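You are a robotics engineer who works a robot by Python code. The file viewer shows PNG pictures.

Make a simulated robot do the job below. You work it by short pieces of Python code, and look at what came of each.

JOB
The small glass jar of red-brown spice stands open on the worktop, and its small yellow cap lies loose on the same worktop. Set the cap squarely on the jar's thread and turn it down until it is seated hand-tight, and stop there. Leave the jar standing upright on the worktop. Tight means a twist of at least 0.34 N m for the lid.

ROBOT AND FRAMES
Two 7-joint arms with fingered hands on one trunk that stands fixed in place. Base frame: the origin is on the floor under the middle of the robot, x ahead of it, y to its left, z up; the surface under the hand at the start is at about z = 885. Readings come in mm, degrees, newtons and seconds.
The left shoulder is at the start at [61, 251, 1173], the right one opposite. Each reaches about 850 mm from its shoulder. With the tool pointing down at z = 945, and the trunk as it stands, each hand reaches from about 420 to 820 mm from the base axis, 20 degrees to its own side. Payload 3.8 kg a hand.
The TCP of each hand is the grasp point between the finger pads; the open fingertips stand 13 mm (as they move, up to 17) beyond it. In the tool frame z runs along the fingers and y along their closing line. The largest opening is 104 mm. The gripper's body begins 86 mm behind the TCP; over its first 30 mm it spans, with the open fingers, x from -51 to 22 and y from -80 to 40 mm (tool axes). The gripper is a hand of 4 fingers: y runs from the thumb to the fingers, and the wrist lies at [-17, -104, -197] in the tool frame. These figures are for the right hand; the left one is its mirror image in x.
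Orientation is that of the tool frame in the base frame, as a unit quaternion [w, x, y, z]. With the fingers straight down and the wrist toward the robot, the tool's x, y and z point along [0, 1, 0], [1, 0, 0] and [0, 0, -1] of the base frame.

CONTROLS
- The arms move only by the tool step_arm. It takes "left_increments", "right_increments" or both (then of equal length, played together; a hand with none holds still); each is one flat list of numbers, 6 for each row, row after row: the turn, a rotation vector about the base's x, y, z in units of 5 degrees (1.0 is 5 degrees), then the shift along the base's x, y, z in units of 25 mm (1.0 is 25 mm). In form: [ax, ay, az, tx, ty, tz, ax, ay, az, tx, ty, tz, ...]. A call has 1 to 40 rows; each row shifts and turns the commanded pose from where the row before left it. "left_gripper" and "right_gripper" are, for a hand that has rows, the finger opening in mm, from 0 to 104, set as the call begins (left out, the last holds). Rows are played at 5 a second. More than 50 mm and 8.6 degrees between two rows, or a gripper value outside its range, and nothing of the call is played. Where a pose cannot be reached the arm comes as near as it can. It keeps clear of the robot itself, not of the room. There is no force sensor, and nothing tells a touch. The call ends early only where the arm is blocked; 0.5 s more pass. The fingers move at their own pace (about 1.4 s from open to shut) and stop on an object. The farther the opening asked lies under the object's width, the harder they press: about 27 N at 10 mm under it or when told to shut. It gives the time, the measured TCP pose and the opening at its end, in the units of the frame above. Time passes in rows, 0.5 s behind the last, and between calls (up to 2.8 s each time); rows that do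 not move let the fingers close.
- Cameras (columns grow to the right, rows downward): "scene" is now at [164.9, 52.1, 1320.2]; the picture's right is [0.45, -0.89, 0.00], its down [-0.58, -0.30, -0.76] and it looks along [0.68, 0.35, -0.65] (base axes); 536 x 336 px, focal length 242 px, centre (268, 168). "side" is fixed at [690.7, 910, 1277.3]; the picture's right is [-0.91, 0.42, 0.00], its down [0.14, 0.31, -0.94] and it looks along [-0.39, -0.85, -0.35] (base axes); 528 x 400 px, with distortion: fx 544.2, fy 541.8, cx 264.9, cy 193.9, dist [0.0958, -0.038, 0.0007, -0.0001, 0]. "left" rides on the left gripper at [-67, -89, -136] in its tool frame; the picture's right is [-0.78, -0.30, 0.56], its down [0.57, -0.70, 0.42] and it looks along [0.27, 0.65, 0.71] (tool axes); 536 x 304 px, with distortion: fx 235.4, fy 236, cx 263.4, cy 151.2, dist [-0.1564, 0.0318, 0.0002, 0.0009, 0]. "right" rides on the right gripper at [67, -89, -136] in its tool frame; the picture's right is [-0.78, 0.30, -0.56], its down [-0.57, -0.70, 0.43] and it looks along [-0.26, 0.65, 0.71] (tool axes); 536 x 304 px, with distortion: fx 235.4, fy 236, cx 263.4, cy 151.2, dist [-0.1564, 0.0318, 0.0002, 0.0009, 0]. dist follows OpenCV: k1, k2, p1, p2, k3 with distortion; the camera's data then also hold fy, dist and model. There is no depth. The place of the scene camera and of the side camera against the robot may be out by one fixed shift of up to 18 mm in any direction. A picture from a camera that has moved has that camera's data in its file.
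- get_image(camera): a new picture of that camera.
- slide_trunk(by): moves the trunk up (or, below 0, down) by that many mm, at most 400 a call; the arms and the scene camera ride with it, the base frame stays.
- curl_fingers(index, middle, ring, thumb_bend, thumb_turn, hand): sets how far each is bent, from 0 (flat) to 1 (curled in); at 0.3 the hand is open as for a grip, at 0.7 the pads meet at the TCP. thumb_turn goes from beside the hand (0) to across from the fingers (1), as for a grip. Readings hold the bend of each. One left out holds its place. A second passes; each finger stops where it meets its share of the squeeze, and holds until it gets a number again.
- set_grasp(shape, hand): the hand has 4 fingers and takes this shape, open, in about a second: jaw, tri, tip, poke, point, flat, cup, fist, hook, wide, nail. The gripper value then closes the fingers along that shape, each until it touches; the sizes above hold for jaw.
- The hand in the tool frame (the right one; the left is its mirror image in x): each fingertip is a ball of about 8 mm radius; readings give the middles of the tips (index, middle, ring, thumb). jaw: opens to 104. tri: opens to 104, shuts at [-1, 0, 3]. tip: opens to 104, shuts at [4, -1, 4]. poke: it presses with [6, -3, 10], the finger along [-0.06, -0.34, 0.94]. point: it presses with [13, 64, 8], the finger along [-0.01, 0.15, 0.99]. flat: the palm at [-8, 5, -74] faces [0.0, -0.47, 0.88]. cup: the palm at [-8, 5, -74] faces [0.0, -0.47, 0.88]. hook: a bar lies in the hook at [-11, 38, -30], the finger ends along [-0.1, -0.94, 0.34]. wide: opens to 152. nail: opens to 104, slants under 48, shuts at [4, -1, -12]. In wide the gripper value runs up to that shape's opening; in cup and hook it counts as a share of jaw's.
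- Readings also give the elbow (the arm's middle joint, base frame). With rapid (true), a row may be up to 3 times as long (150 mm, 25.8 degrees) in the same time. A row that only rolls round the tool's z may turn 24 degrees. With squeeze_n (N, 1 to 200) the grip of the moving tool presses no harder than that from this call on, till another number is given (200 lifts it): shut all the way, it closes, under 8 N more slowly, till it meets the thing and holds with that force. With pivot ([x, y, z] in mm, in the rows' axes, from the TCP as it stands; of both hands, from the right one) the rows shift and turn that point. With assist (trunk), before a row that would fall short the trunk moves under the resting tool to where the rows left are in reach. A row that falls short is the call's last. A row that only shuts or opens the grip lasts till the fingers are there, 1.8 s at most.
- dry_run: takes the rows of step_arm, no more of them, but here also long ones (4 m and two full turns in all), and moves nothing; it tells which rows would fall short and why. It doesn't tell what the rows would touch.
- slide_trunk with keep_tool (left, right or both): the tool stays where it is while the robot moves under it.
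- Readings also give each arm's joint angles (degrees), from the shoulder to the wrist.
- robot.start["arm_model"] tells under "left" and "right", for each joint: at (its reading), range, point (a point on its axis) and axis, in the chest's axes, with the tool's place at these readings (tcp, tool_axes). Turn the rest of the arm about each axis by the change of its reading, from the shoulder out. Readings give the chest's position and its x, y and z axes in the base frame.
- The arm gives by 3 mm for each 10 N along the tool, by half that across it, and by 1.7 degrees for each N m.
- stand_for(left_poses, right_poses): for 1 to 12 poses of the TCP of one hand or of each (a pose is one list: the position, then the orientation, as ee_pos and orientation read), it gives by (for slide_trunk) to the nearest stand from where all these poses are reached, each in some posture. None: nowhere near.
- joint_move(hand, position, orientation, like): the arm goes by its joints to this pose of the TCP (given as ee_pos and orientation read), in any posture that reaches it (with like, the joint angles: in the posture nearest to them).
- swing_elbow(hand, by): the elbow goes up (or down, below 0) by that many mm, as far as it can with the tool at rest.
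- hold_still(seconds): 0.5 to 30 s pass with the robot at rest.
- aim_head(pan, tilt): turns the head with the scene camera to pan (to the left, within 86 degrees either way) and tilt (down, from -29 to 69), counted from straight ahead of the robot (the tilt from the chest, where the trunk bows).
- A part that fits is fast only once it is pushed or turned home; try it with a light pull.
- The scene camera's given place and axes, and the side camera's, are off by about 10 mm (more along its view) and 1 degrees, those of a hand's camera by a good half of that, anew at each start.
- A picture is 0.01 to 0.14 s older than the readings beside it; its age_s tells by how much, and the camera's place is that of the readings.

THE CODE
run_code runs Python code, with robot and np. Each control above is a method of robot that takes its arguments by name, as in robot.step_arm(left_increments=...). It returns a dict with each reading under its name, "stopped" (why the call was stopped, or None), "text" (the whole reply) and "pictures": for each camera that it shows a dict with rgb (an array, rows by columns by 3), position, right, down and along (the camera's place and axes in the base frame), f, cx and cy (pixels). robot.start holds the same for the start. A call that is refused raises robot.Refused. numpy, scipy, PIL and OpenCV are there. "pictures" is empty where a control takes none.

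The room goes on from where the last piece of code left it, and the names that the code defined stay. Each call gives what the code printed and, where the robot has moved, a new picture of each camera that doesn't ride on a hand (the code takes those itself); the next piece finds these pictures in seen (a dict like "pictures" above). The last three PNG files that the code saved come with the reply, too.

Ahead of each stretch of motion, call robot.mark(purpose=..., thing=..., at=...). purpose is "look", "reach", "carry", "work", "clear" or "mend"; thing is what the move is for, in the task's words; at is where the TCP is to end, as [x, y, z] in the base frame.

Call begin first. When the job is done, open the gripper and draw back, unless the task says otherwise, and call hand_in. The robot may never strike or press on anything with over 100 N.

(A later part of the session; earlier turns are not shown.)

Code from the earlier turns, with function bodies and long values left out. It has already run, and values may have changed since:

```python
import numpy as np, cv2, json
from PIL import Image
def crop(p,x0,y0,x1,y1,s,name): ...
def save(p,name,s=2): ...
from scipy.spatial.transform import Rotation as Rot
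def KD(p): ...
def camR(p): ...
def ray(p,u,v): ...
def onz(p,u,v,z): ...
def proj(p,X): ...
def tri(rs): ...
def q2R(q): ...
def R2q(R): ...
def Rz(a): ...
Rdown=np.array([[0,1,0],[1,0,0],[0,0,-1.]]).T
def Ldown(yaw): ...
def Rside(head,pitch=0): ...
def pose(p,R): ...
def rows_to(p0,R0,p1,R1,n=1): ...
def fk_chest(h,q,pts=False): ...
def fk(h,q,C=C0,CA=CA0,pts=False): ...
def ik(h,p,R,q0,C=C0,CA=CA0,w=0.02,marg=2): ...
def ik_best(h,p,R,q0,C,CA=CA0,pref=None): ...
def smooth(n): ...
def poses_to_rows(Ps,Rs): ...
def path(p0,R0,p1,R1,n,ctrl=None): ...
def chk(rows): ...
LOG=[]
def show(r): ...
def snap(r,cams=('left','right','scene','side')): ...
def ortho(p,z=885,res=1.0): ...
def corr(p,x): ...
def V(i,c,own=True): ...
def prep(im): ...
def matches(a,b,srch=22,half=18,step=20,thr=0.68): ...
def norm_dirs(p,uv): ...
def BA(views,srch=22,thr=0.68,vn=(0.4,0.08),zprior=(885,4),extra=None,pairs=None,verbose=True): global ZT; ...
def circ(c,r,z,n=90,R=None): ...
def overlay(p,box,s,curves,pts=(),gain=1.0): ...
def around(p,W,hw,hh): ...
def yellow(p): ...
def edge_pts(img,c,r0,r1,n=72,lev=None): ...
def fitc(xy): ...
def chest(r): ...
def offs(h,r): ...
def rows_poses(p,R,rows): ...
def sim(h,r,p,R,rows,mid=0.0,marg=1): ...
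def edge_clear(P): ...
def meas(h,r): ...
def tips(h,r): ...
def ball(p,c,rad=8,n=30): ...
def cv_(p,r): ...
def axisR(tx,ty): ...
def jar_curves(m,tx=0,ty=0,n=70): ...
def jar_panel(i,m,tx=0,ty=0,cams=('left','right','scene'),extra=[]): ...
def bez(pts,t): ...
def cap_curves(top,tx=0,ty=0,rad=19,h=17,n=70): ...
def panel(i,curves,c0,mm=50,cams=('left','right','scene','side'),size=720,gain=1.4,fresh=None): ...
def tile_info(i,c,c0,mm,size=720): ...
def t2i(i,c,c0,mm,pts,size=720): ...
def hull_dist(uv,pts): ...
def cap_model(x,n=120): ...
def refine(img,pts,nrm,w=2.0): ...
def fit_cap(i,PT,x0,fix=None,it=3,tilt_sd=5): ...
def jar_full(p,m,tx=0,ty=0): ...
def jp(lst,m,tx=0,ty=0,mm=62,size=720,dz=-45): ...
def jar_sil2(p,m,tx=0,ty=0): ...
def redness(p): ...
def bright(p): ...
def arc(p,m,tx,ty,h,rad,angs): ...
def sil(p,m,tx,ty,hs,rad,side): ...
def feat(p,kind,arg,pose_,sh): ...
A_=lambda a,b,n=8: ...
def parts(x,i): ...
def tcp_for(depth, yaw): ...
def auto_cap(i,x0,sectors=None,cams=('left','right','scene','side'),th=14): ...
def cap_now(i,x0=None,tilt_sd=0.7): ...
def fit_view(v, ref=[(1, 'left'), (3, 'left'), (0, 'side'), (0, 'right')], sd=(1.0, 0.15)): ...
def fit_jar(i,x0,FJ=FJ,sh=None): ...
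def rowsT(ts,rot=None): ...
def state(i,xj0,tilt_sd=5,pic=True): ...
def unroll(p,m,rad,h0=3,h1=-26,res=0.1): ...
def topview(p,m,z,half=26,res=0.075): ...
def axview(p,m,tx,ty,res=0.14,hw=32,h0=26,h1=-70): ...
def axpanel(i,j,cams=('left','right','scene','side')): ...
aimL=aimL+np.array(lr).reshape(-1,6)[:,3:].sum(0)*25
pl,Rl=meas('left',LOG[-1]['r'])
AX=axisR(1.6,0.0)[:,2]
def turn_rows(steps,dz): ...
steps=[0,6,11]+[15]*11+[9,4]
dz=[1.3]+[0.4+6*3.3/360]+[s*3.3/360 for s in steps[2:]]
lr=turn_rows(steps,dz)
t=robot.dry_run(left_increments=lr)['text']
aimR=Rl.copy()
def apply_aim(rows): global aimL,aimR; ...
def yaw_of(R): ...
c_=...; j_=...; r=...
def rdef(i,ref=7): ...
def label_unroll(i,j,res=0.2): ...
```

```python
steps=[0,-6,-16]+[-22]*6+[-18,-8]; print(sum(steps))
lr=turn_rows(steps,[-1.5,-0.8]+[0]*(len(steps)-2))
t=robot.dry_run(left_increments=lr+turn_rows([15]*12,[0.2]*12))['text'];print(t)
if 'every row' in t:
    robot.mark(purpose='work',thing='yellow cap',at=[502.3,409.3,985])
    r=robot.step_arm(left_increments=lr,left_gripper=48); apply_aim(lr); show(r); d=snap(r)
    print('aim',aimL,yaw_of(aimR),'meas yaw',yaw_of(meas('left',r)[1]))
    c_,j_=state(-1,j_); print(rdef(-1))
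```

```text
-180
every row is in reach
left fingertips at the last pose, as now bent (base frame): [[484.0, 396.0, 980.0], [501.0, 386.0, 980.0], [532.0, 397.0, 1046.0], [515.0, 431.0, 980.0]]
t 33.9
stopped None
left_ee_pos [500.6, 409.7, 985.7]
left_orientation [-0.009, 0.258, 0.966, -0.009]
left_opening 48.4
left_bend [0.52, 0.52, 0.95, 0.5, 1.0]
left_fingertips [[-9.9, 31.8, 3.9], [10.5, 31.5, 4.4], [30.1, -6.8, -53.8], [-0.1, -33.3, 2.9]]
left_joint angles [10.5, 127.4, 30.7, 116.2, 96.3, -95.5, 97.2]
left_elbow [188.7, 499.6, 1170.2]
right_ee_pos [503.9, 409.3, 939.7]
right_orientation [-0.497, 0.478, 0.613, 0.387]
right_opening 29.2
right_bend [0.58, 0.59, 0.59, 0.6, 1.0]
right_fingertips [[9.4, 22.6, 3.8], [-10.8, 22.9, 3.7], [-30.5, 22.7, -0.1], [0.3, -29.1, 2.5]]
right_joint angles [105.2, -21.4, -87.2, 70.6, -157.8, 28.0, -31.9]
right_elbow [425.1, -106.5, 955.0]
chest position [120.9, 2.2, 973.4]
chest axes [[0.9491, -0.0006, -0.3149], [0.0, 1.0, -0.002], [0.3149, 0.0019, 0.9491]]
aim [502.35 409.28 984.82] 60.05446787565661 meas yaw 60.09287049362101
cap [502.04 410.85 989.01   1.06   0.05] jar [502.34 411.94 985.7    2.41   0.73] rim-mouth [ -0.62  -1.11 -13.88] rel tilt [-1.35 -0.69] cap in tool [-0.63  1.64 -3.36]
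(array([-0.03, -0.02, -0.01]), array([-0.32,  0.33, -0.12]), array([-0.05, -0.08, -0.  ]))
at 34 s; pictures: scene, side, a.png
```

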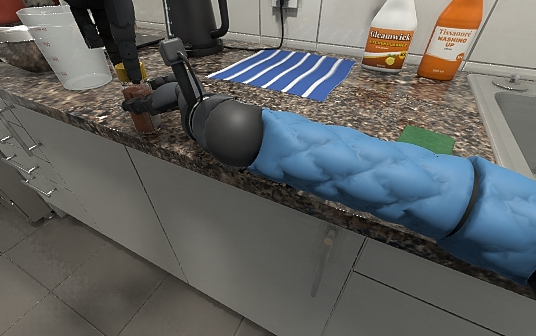

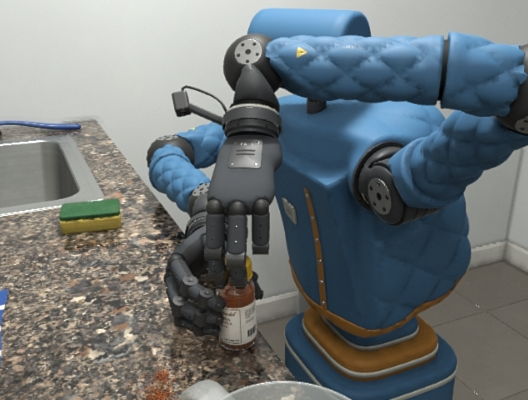

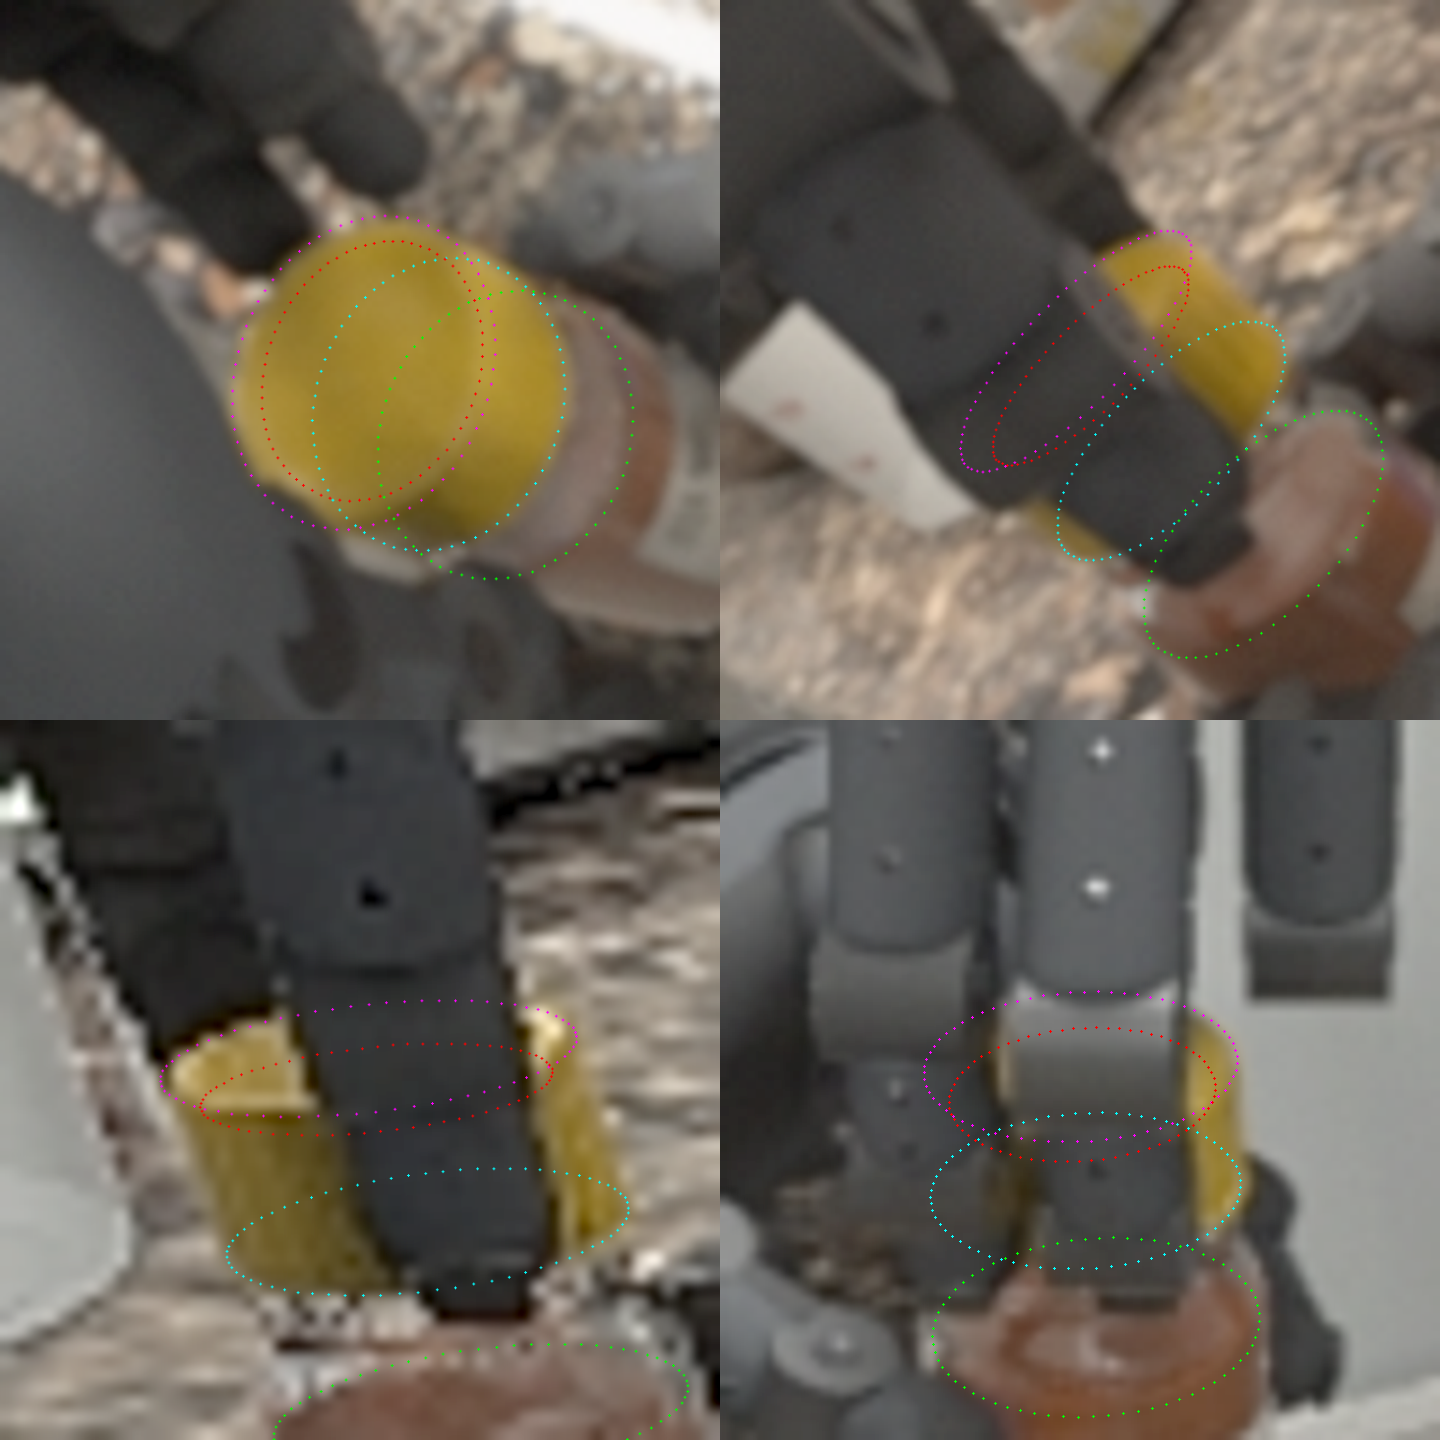

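```python
REF=len(LOG)-1
def label_shift(i,ref):
    # sideways shift (px) of the label's print in the side picture
    def g(k): return cv2.resize(cv2.cvtColor(LOG[k]['side']['rgb'],cv2.COLOR_RGB2GRAY).astype(np.float32),None,fx=8,fy=8,interpolation=cv2.INTER_CUBIC)
    a,b=g(ref%len(LOG)),g(i%len(LOG))
    t=a[310*8:341*8,231*8:246*8]; s=cv2.matchTemplate(b[307*8:344*8,222*8:252*8],t,cv2.TM_CCOEFF_NORMED)
    k=np.unravel_index(s.argmax(),s.shape); return (k[1]-72)/8,(k[0]-24)/8,round(float(s[k]),2)
def report(r):
    d=snap(r); i=len(LOG)-1; fit_view((i,'right')); fit_view((i,'left'))
    rv,dt,rv2=rdef(i,REF); pl,Rl=meas('left',r)
    Rcam=camR(LOG[i]['left'])@camR(LOG[REF]['left']).T@q2R(LOG[REF]['r']['left_orientation'])
    lag=Rot.from_matrix(Rcam@aimR.T).as_rotvec(degrees=True)
    print('t',r['t'],r['stopped'],'yaw',round(yaw_of(aimR),1),'right twist',rv,'shift',dt,'read',rv2,'| left lag',lag,'pos-aim',pl-aimL,'label',label_shift(i,REF))
    print('   L',r['left_opening'],r['left_fingertips'],'R',r['right_opening'],r['right_fingertips'])
    return rv[2],lag[2]
lr=rowsT([(0,0,0)])+turn_rows([6,12,15,15,15,9,3],[0.5,0.4,0.2,0.2,0.15,0.1,0.05])
robot.mark(purpose='work',thing='yellow cap',at=[502.3,409.3,983.5])
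r=robot.step_arm(left_increments=lr,left_gripper=0,squeeze_n=13); apply_aim(lr); report(r)
c_,j_=state(-1,j_)
```

```text
t 36.7 None yaw -14.9 right twist [-0.03  0.03 -0.46] shift [ 1.24  0.04 -0.25] read [-0.11  0.07 -0.61] | left lag [0.13 0.5  0.24] pos-aim [0.59 1.62 1.48] label (np.float64(-1.75), np.float64(0.375), 0.88)
   L 31.8 [[-9.0, 23.4, 3.9], [11.3, 22.1, 3.1], [29.9, -4.0, -65.1], [-2.7, -24.7, 3.0]] R 29.3 [[9.4, 22.6, 3.8], [-10.8, 22.9, 3.7], [-30.5, 22.7, -0.1], [1.3, -29.1, 3.2]]
cap [503.31 410.88 988.51   1.61   0.26] jar [504.13 410.47 984.92   3.39  -0.31] rim-mouth [ -1.3    0.33 -13.61] rel tilt [-1.78  0.58] cap in tool [ 0.03  0.26 -3.82]
at 37 s; pictures: scene, side, a.png
```

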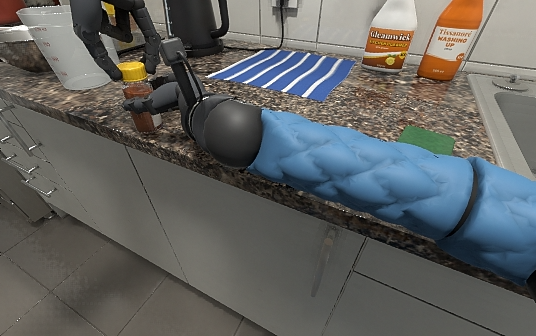

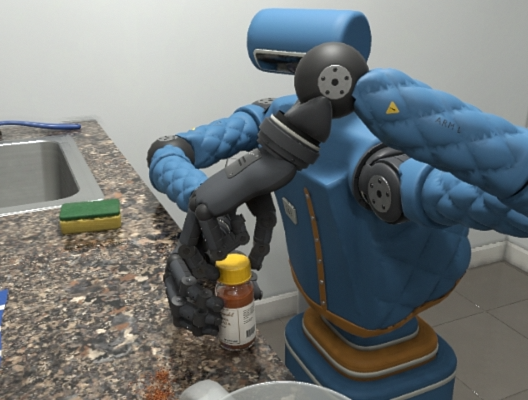

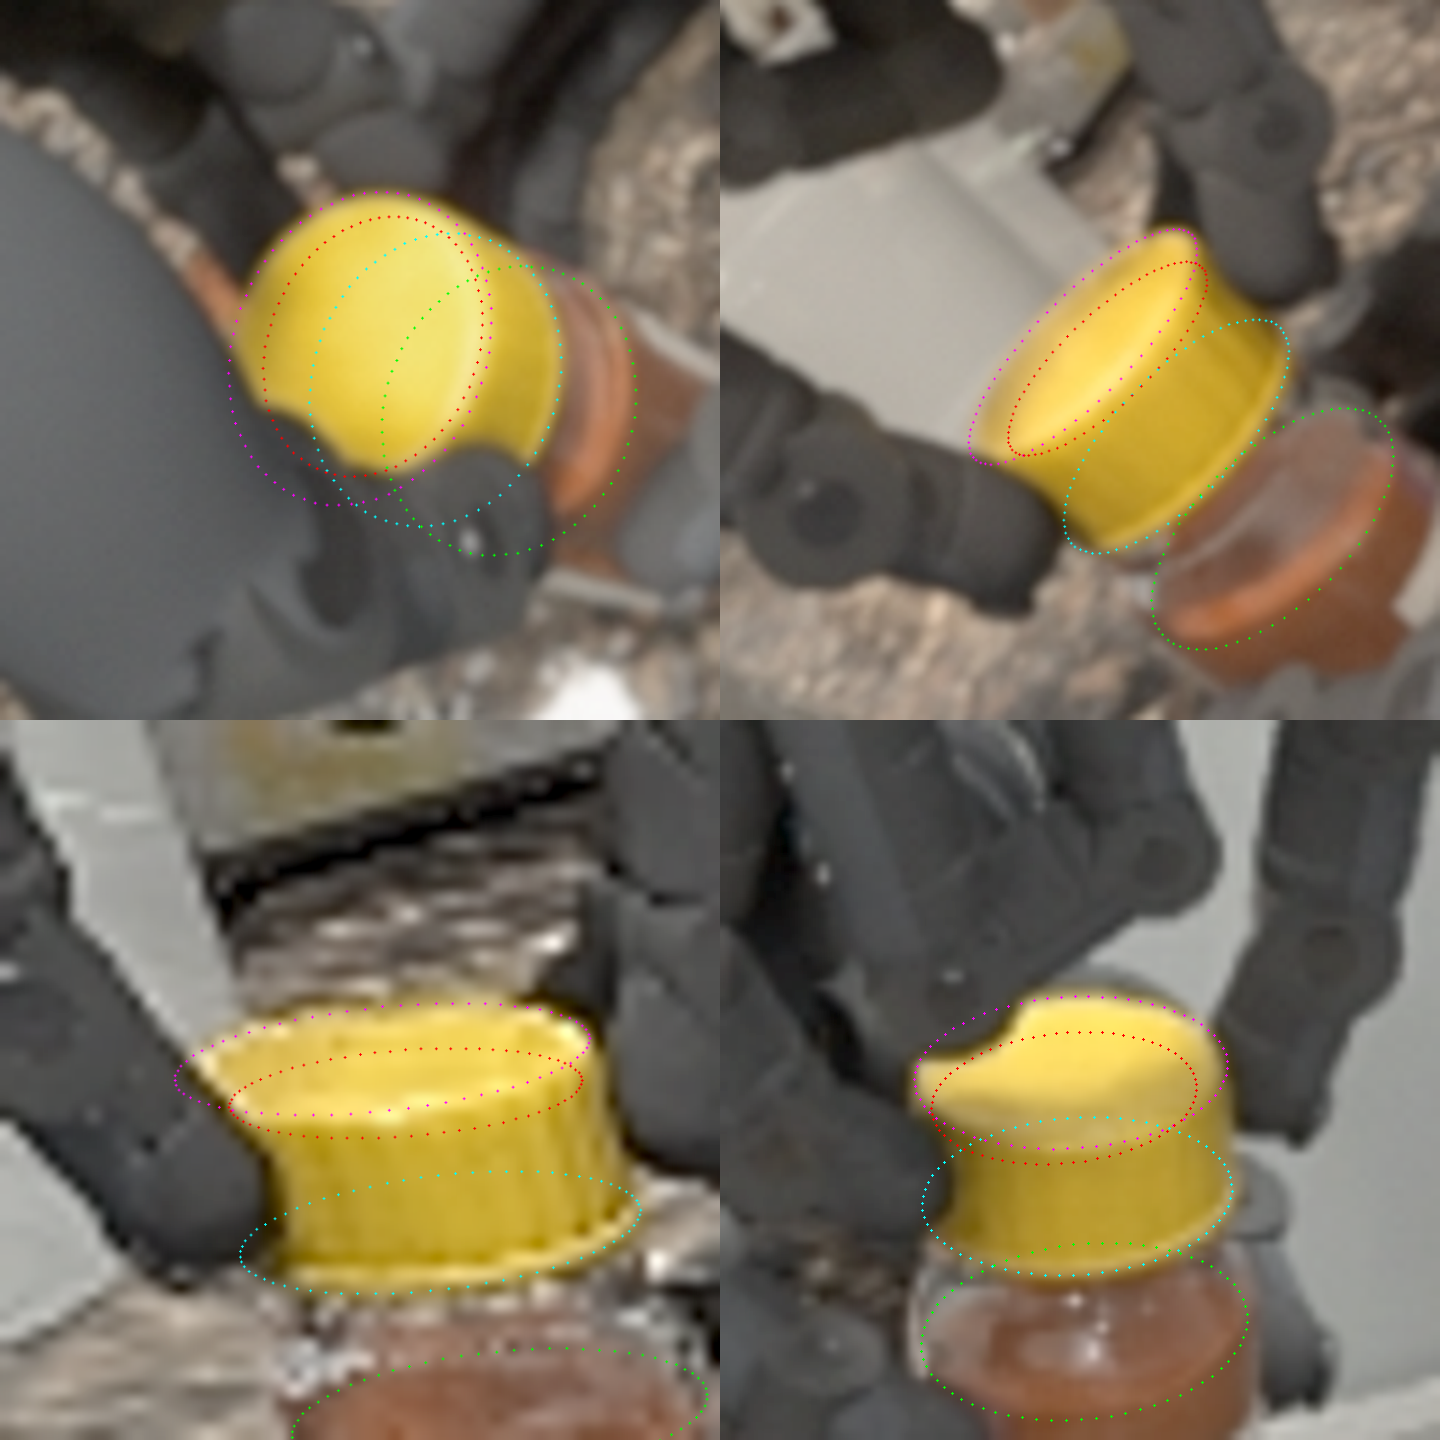

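```python
lr=rowsT([(-0.6,0,0),(-0.6,0,0),(-0.3,0,0)],[-AX*4,-AX*5,-AX*3])
r=robot.step_arm(left_increments=lr); apply_aim(lr); report(r)
c_,j_=state(-1,j_)
```

```text
t 37.7 None yaw -26.9 right twist [-0.06 -0.01 -0.65] shift [ 0.92  0.12 -0.1 ] read [-0.16  0.01 -0.79] | left lag [0.2  0.4  0.92] pos-aim [-0.61  0.42  1.58] label (np.float64(-2.0), np.float64(0.25), 0.87)
   L 32.2 [[-9.0, 23.4, 3.9], [11.3, 22.1, 3.1], [29.9, -4.0, -65.1], [-2.7, -24.7, 3.0]] R 29.0 [[9.4, 22.6, 3.8], [-10.7, 22.3, 4.6], [-30.5, 22.7, -0.1], [1.3, -29.1, 3.2]]
cap [502.73 411.19 988.49   1.     0.39] jar [503.37 410.87 985.08   2.71  -0.25] rim-mouth [ -0.94   0.21 -13.78] rel tilt [-1.7   0.64] cap in tool [ 2.38  1.48 -3.8 ]
at 38 s; pictures: scene, side, a.png
```

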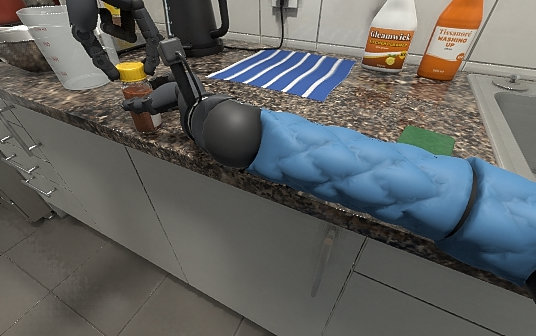

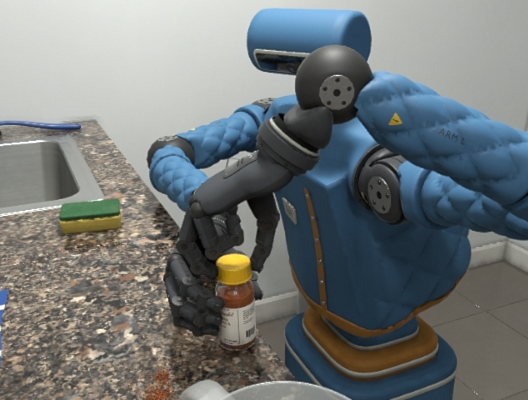

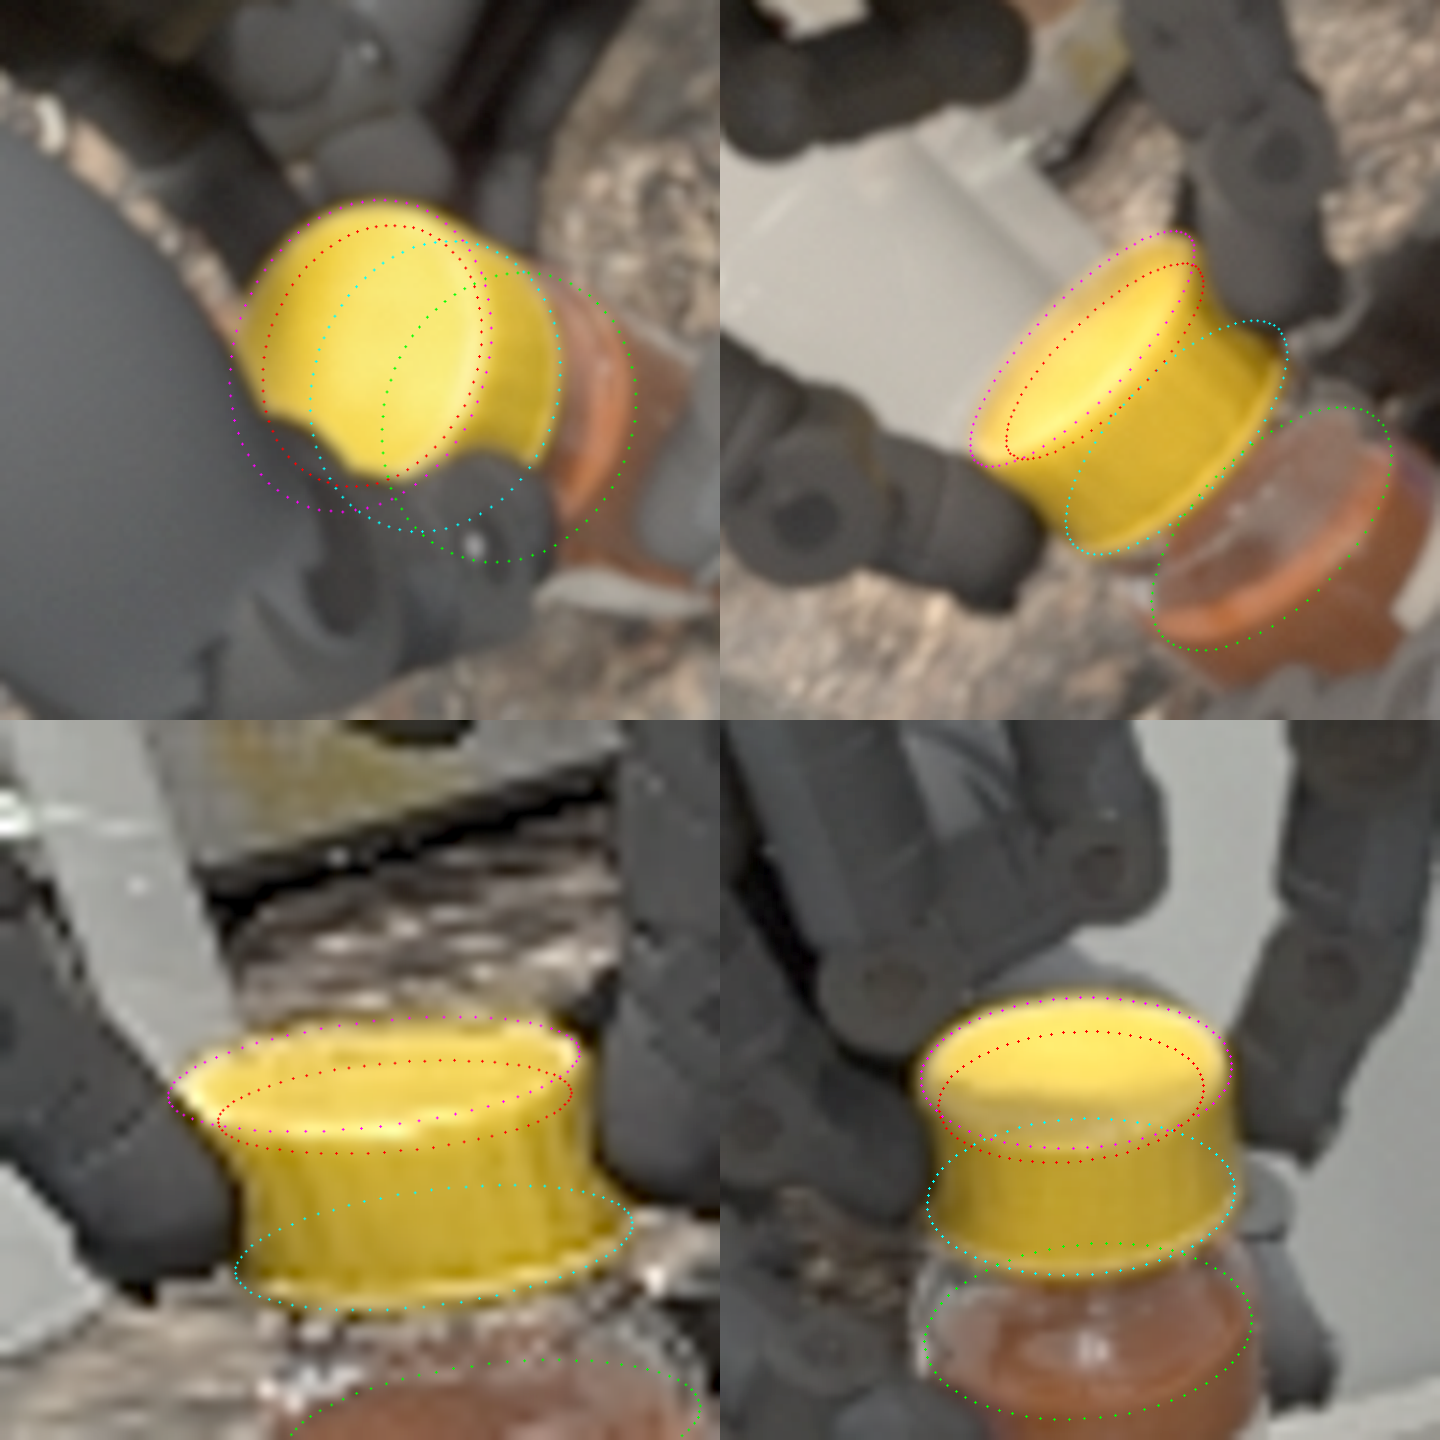

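```python
lr=rowsT([(-0.3,0,0),(-0.2,0,0),(0,0,0)],[-AX*3,-AX*3,-AX*2])
r=robot.step_arm(left_increments=lr); apply_aim(lr); report(r)
c_,j_=state(-1,j_)
```

```text
t 38.7 None yaw -34.9 right twist [-0.05  0.   -0.59] shift [ 0.54 -0.12  0.07] read [-0.17  0.01 -0.73] | left lag [0.33 0.43 0.81] pos-aim [-1.21 -0.88  1.78] label (np.float64(-1.875), np.float64(-0.75), 0.89)
   L 33.6 [[-8.3, 23.7, 3.0], [11.6, 24.0, 3.1], [29.9, -4.0, -65.1], [0.7, -23.1, 2.0]] R 29.6 [[8.7, 21.8, 3.9], [-11.1, 21.3, 3.1], [-30.6, 21.2, 0.2], [0.9, -29.7, 2.4]]
cap [501.85 409.18 988.65   1.33  -1.27] jar [502.64 408.64 985.07   2.93  -1.73] rim-mouth [ -1.2    0.92 -13.61] rel tilt [-1.6   0.45] cap in tool [ 2.1   1.72 -3.76]
at 39 s; pictures: scene, side, a.png
```

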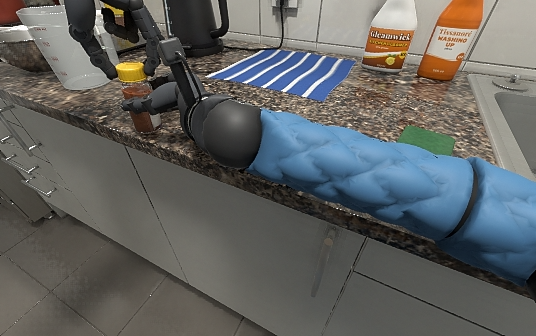

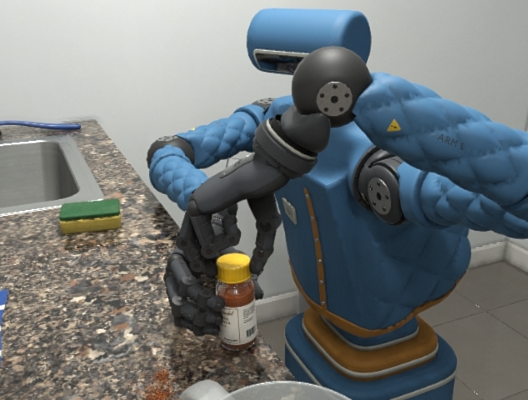

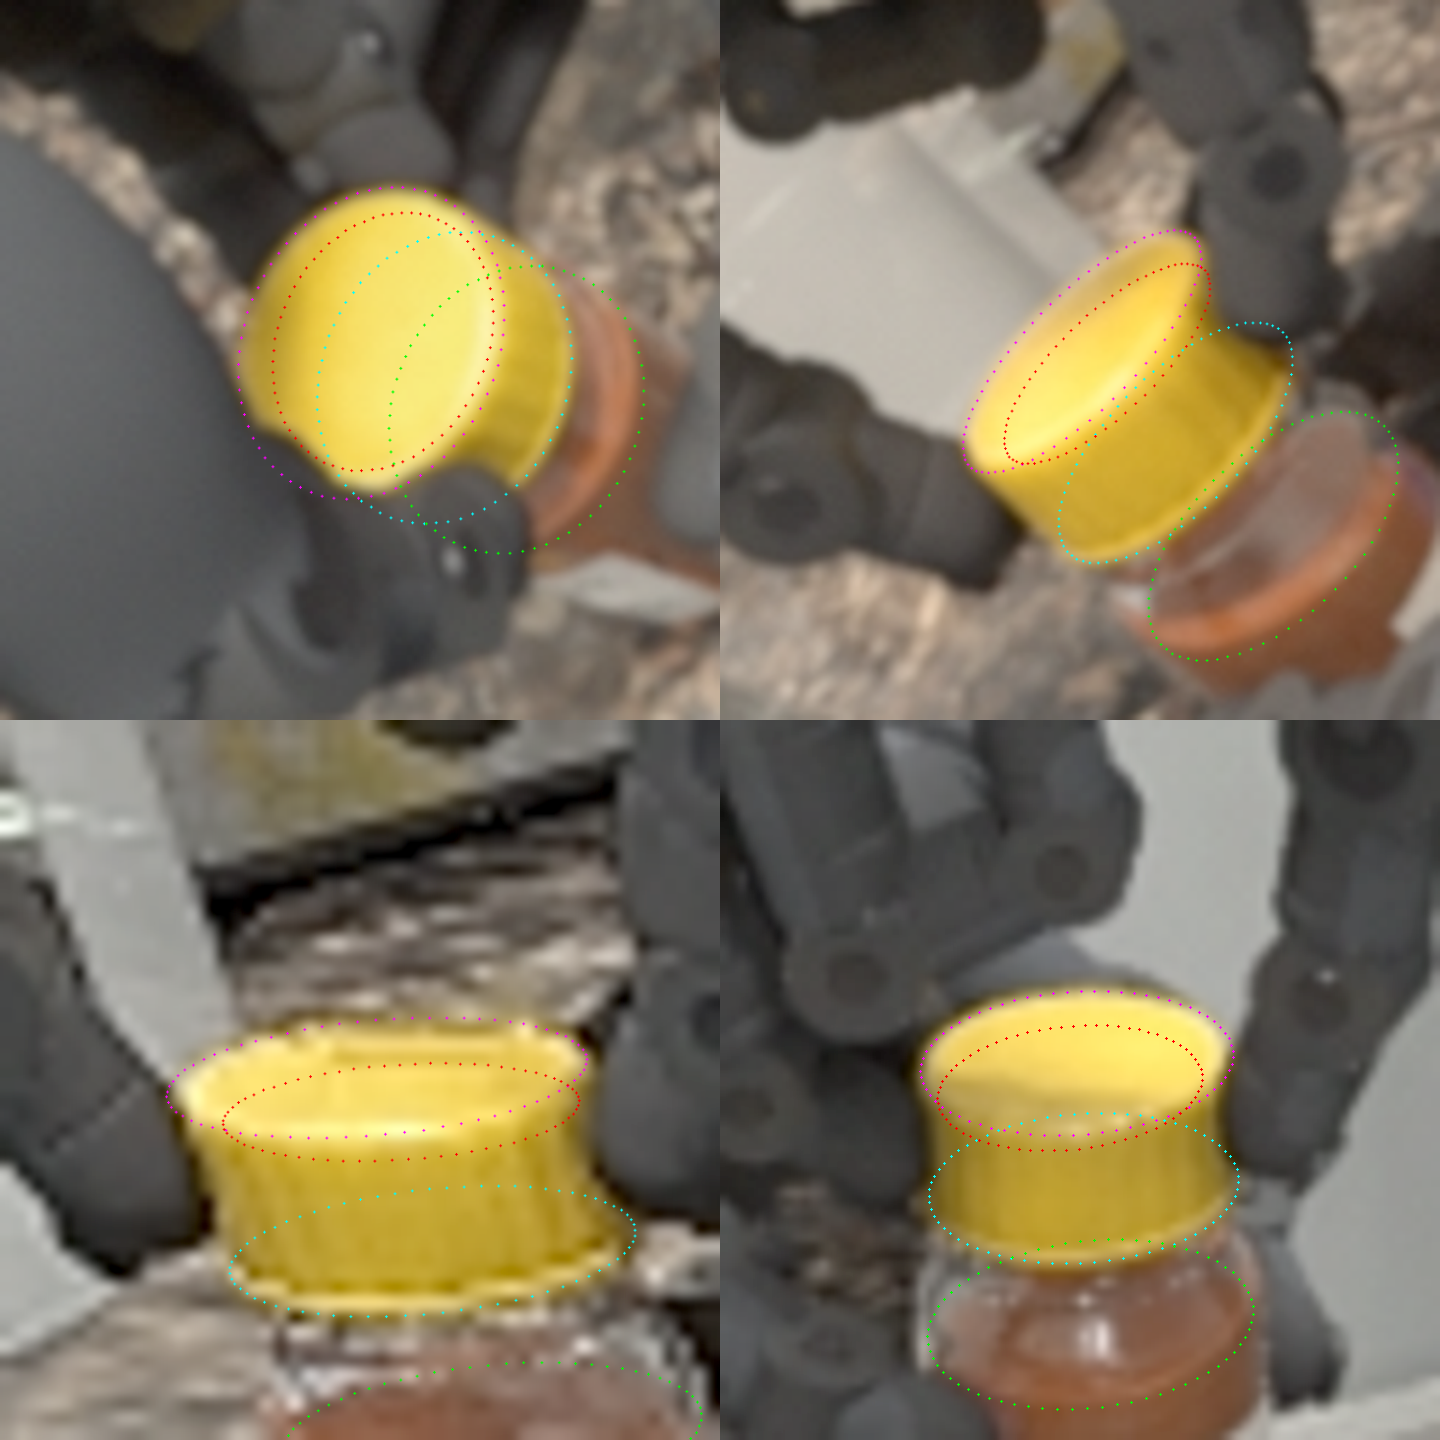

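```python
lr=rowsT([(0,0,0),(0,0.3,0),(0,0.4,0),(0,0.3,0),(0,0,0)],[np.zeros(3),-AX*3,-AX*4,-AX*3,-AX*2])
r=robot.step_arm(left_increments=lr,left_gripper=0,squeeze_n=21); apply_aim(lr); report(r)
c_,j_=state(-1,j_)
```

```text
t 40.3 None yaw -46.9 right twist [-0.11 -0.   -0.87] shift [0.51 0.08 0.2 ] read [-0.1  -0.07 -0.95] | left lag [0.22 0.16 0.96] pos-aim [ 1.99 -0.88  1.58] label (np.float64(-2.875), np.float64(-0.75), 0.87)
   L 32.2 [[-9.2, 23.9, 4.1], [11.6, 22.7, 2.8], [29.9, -4.0, -65.1], [-1.2, -23.3, 1.6]] R 28.5 [[8.7, 21.8, 3.9], [-11.1, 21.3, 3.1], [-30.4, 21.5, 1.0], [0.9, -29.7, 2.4]]
cap [501.71 408.65 988.73   1.53  -1.49] jar [502.09 408.07 985.23   2.33  -2.12] rim-mouth [ -0.84   1.03 -13.69] rel tilt [-0.8   0.62] cap in tool [-1.05  0.03 -3.9 ]
at 40 s; pictures: scene, side, a.png
```

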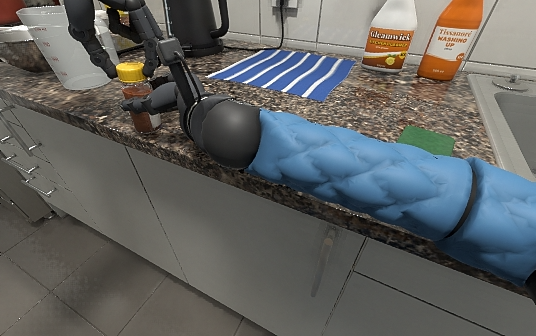

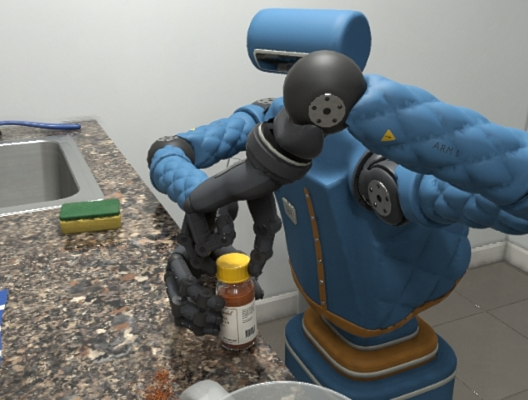

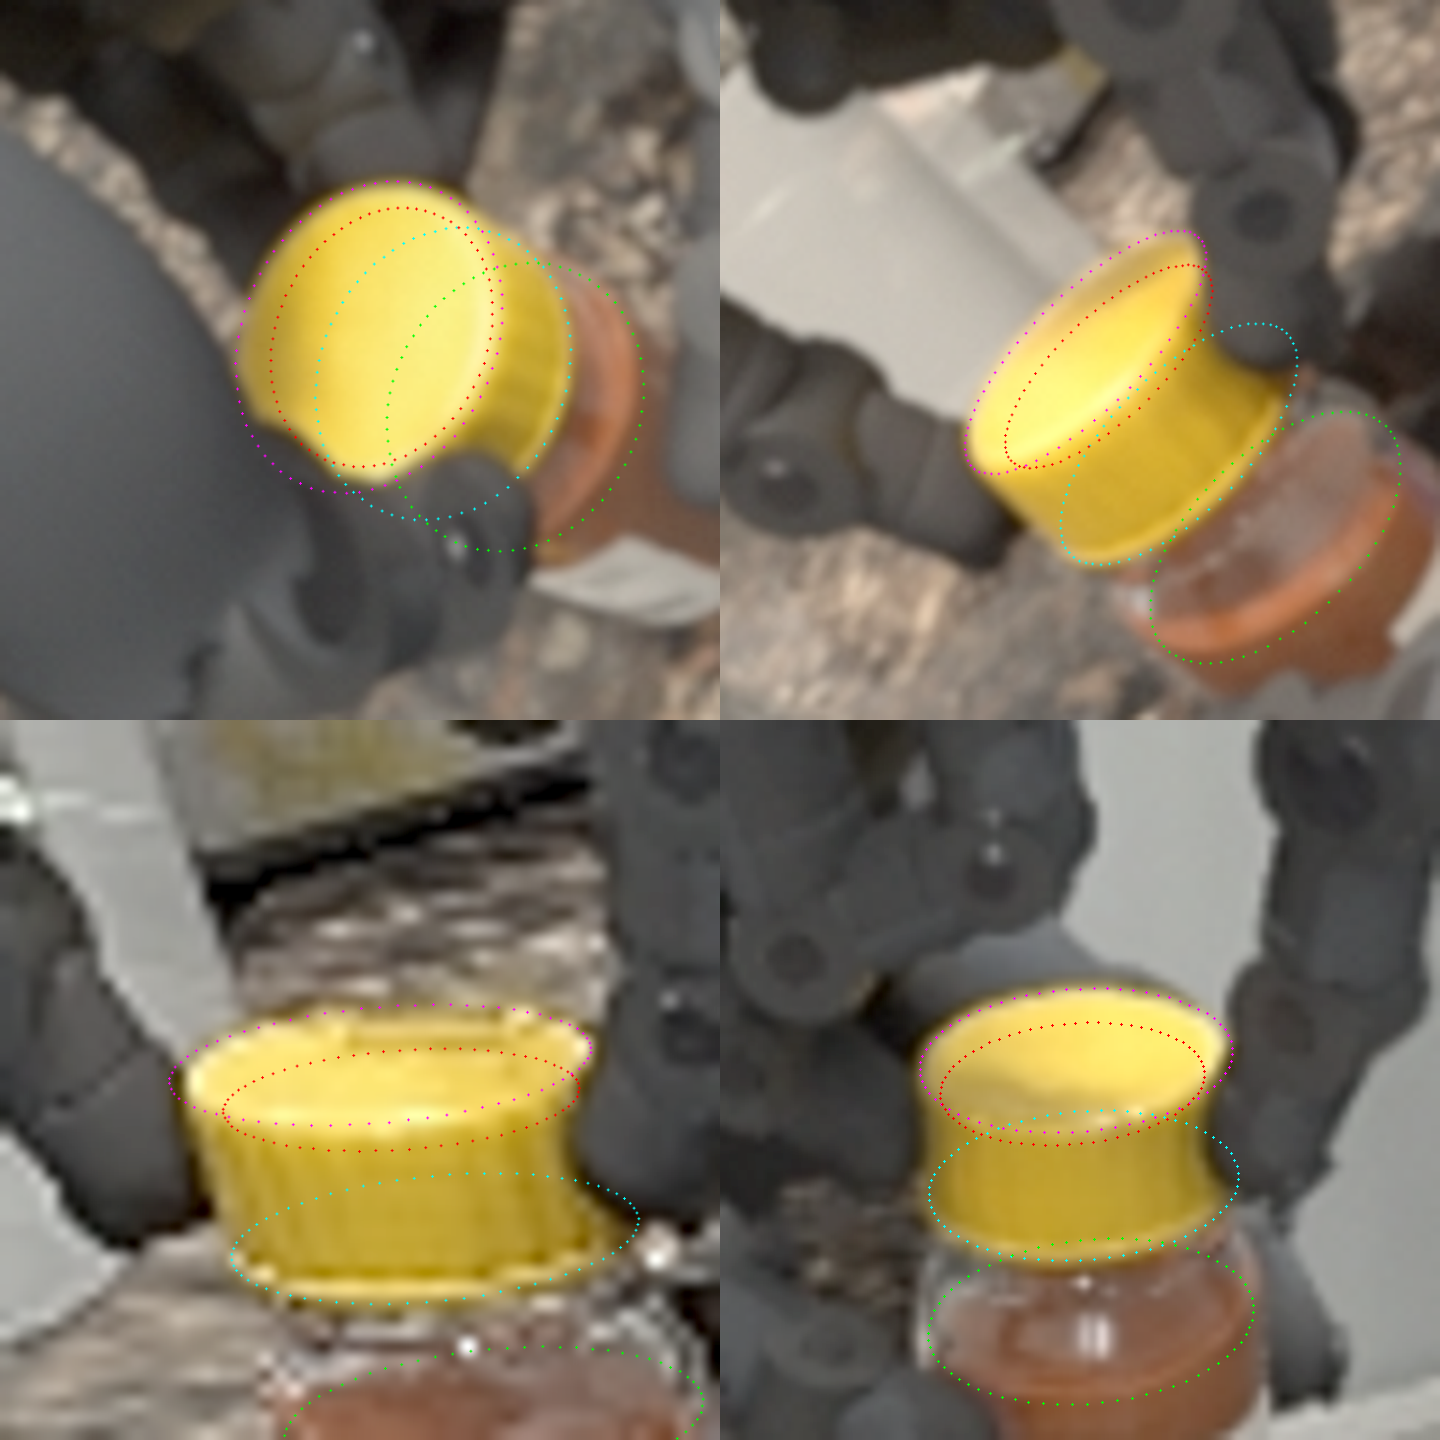

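```python
Lend=np.array([455,470,1090.])
lr=rowsT([(0,0,0)])+path(aimL,aimR,Lend,Ldown(-20),9,ctrl=[[aimL[0],aimL[1],1050],[aimL[0],aimL[1],1085]])
t=robot.dry_run(left_increments=lr)['text'];print(t,chk(lr))
if 'every row' in t:
    robot.mark(purpose='clear',thing='yellow cap',at=[float(a) for a in Lend])
    r=robot.step_arm(left_increments=lr,left_gripper=64); apply_aim(lr); report(r); show(r)
    for c in ('scene',): fit_view((len(LOG)-1,c))
    c2=cap_now(len(LOG)-1,np.r_[c_[:5],19.13,17.25],tilt_sd=5); print(c2); c_=c2[0]
    Image.fromarray(panel(-1,[],[502,410,950],mm=75)).save('a.png')
```

```text
every row is in reach
left fingertips at the last pose, as now bent (base frame): [[474.0, 453.0, 1087.0], [480.0, 473.0, 1088.0], [462.0, 499.0, 1156.0], [433.0, 477.0, 1089.0]] (np.float64(3.861046814868599), np.float64(22.870884852791555))
t 43.8 None yaw -20.0 right twist [-0.01  0.02  0.02] shift [0.02 0.01 0.09] read [-0.04  0.04 -0.04] | left lag [-0.25  0.7  -0.27] pos-aim [-1.1 -0.1  2.2] label (np.float64(-0.875), np.float64(-0.125), 0.91)
   L 63.5 [[-9.7, 38.9, 4.7], [10.8, 39.5, 3.6], [30.1, -7.2, -54.0], [0.0, -41.5, 2.9]] R 28.2 [[8.7, 22.6, 4.6], [-11.3, 23.1, 4.2], [-31.3, 22.2, 1.3], [-0.1, -28.8, 3.2]]
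t 43.8
stopped None
left_ee_pos [453.9, 469.9, 1092.2]
left_orientation [-0.001, 0.82, 0.572, -0.005]
left_opening 63.5
left_bend [0.46, 0.46, 0.95, 0.46, 1.0]
left_fingertips [[-9.7, 38.9, 4.7], [10.8, 39.5, 3.6], [30.1, -7.2, -54.0], [0.0, -41.5, 2.9]]
left_joint angles [25.3, 107.7, 37.3, 91.3, 117.7, -95.1, -3.1]
left_elbow [145.8, 549.0, 1089.0]
right_ee_pos [502.8, 409.5, 938.3]
right_orientation [-0.497, 0.479, 0.612, 0.386]
right_opening 28.2
right_bend [0.59, 0.59, 0.59, 0.6, 1.0]
right_fingertips [[8.7, 22.6, 4.6], [-11.3, 23.1, 4.2], [-31.3, 22.2, 1.3], [-0.1, -28.8, 3.2]]
right_joint angles [105.2, -21.3, -87.2, 70.6, -157.7, 28.0, -32.0]
right_elbow [425.9, -106.8, 952.9]
chest position [120.7, 2.5, 973.4]
chest axes [[0.9492, -0.0008, -0.3147], [0.0, 1.0, -0.0023], [0.3147, 0.0021, 0.9492]]
(array([501.73, 409.96, 988.57,   1.06,  -0.61,  19.21,  17.29]), {'left': 55, 'right': 87, 'scene': 44, 'side': 56})
at 44 s; pictures: scene, side, a.png
```

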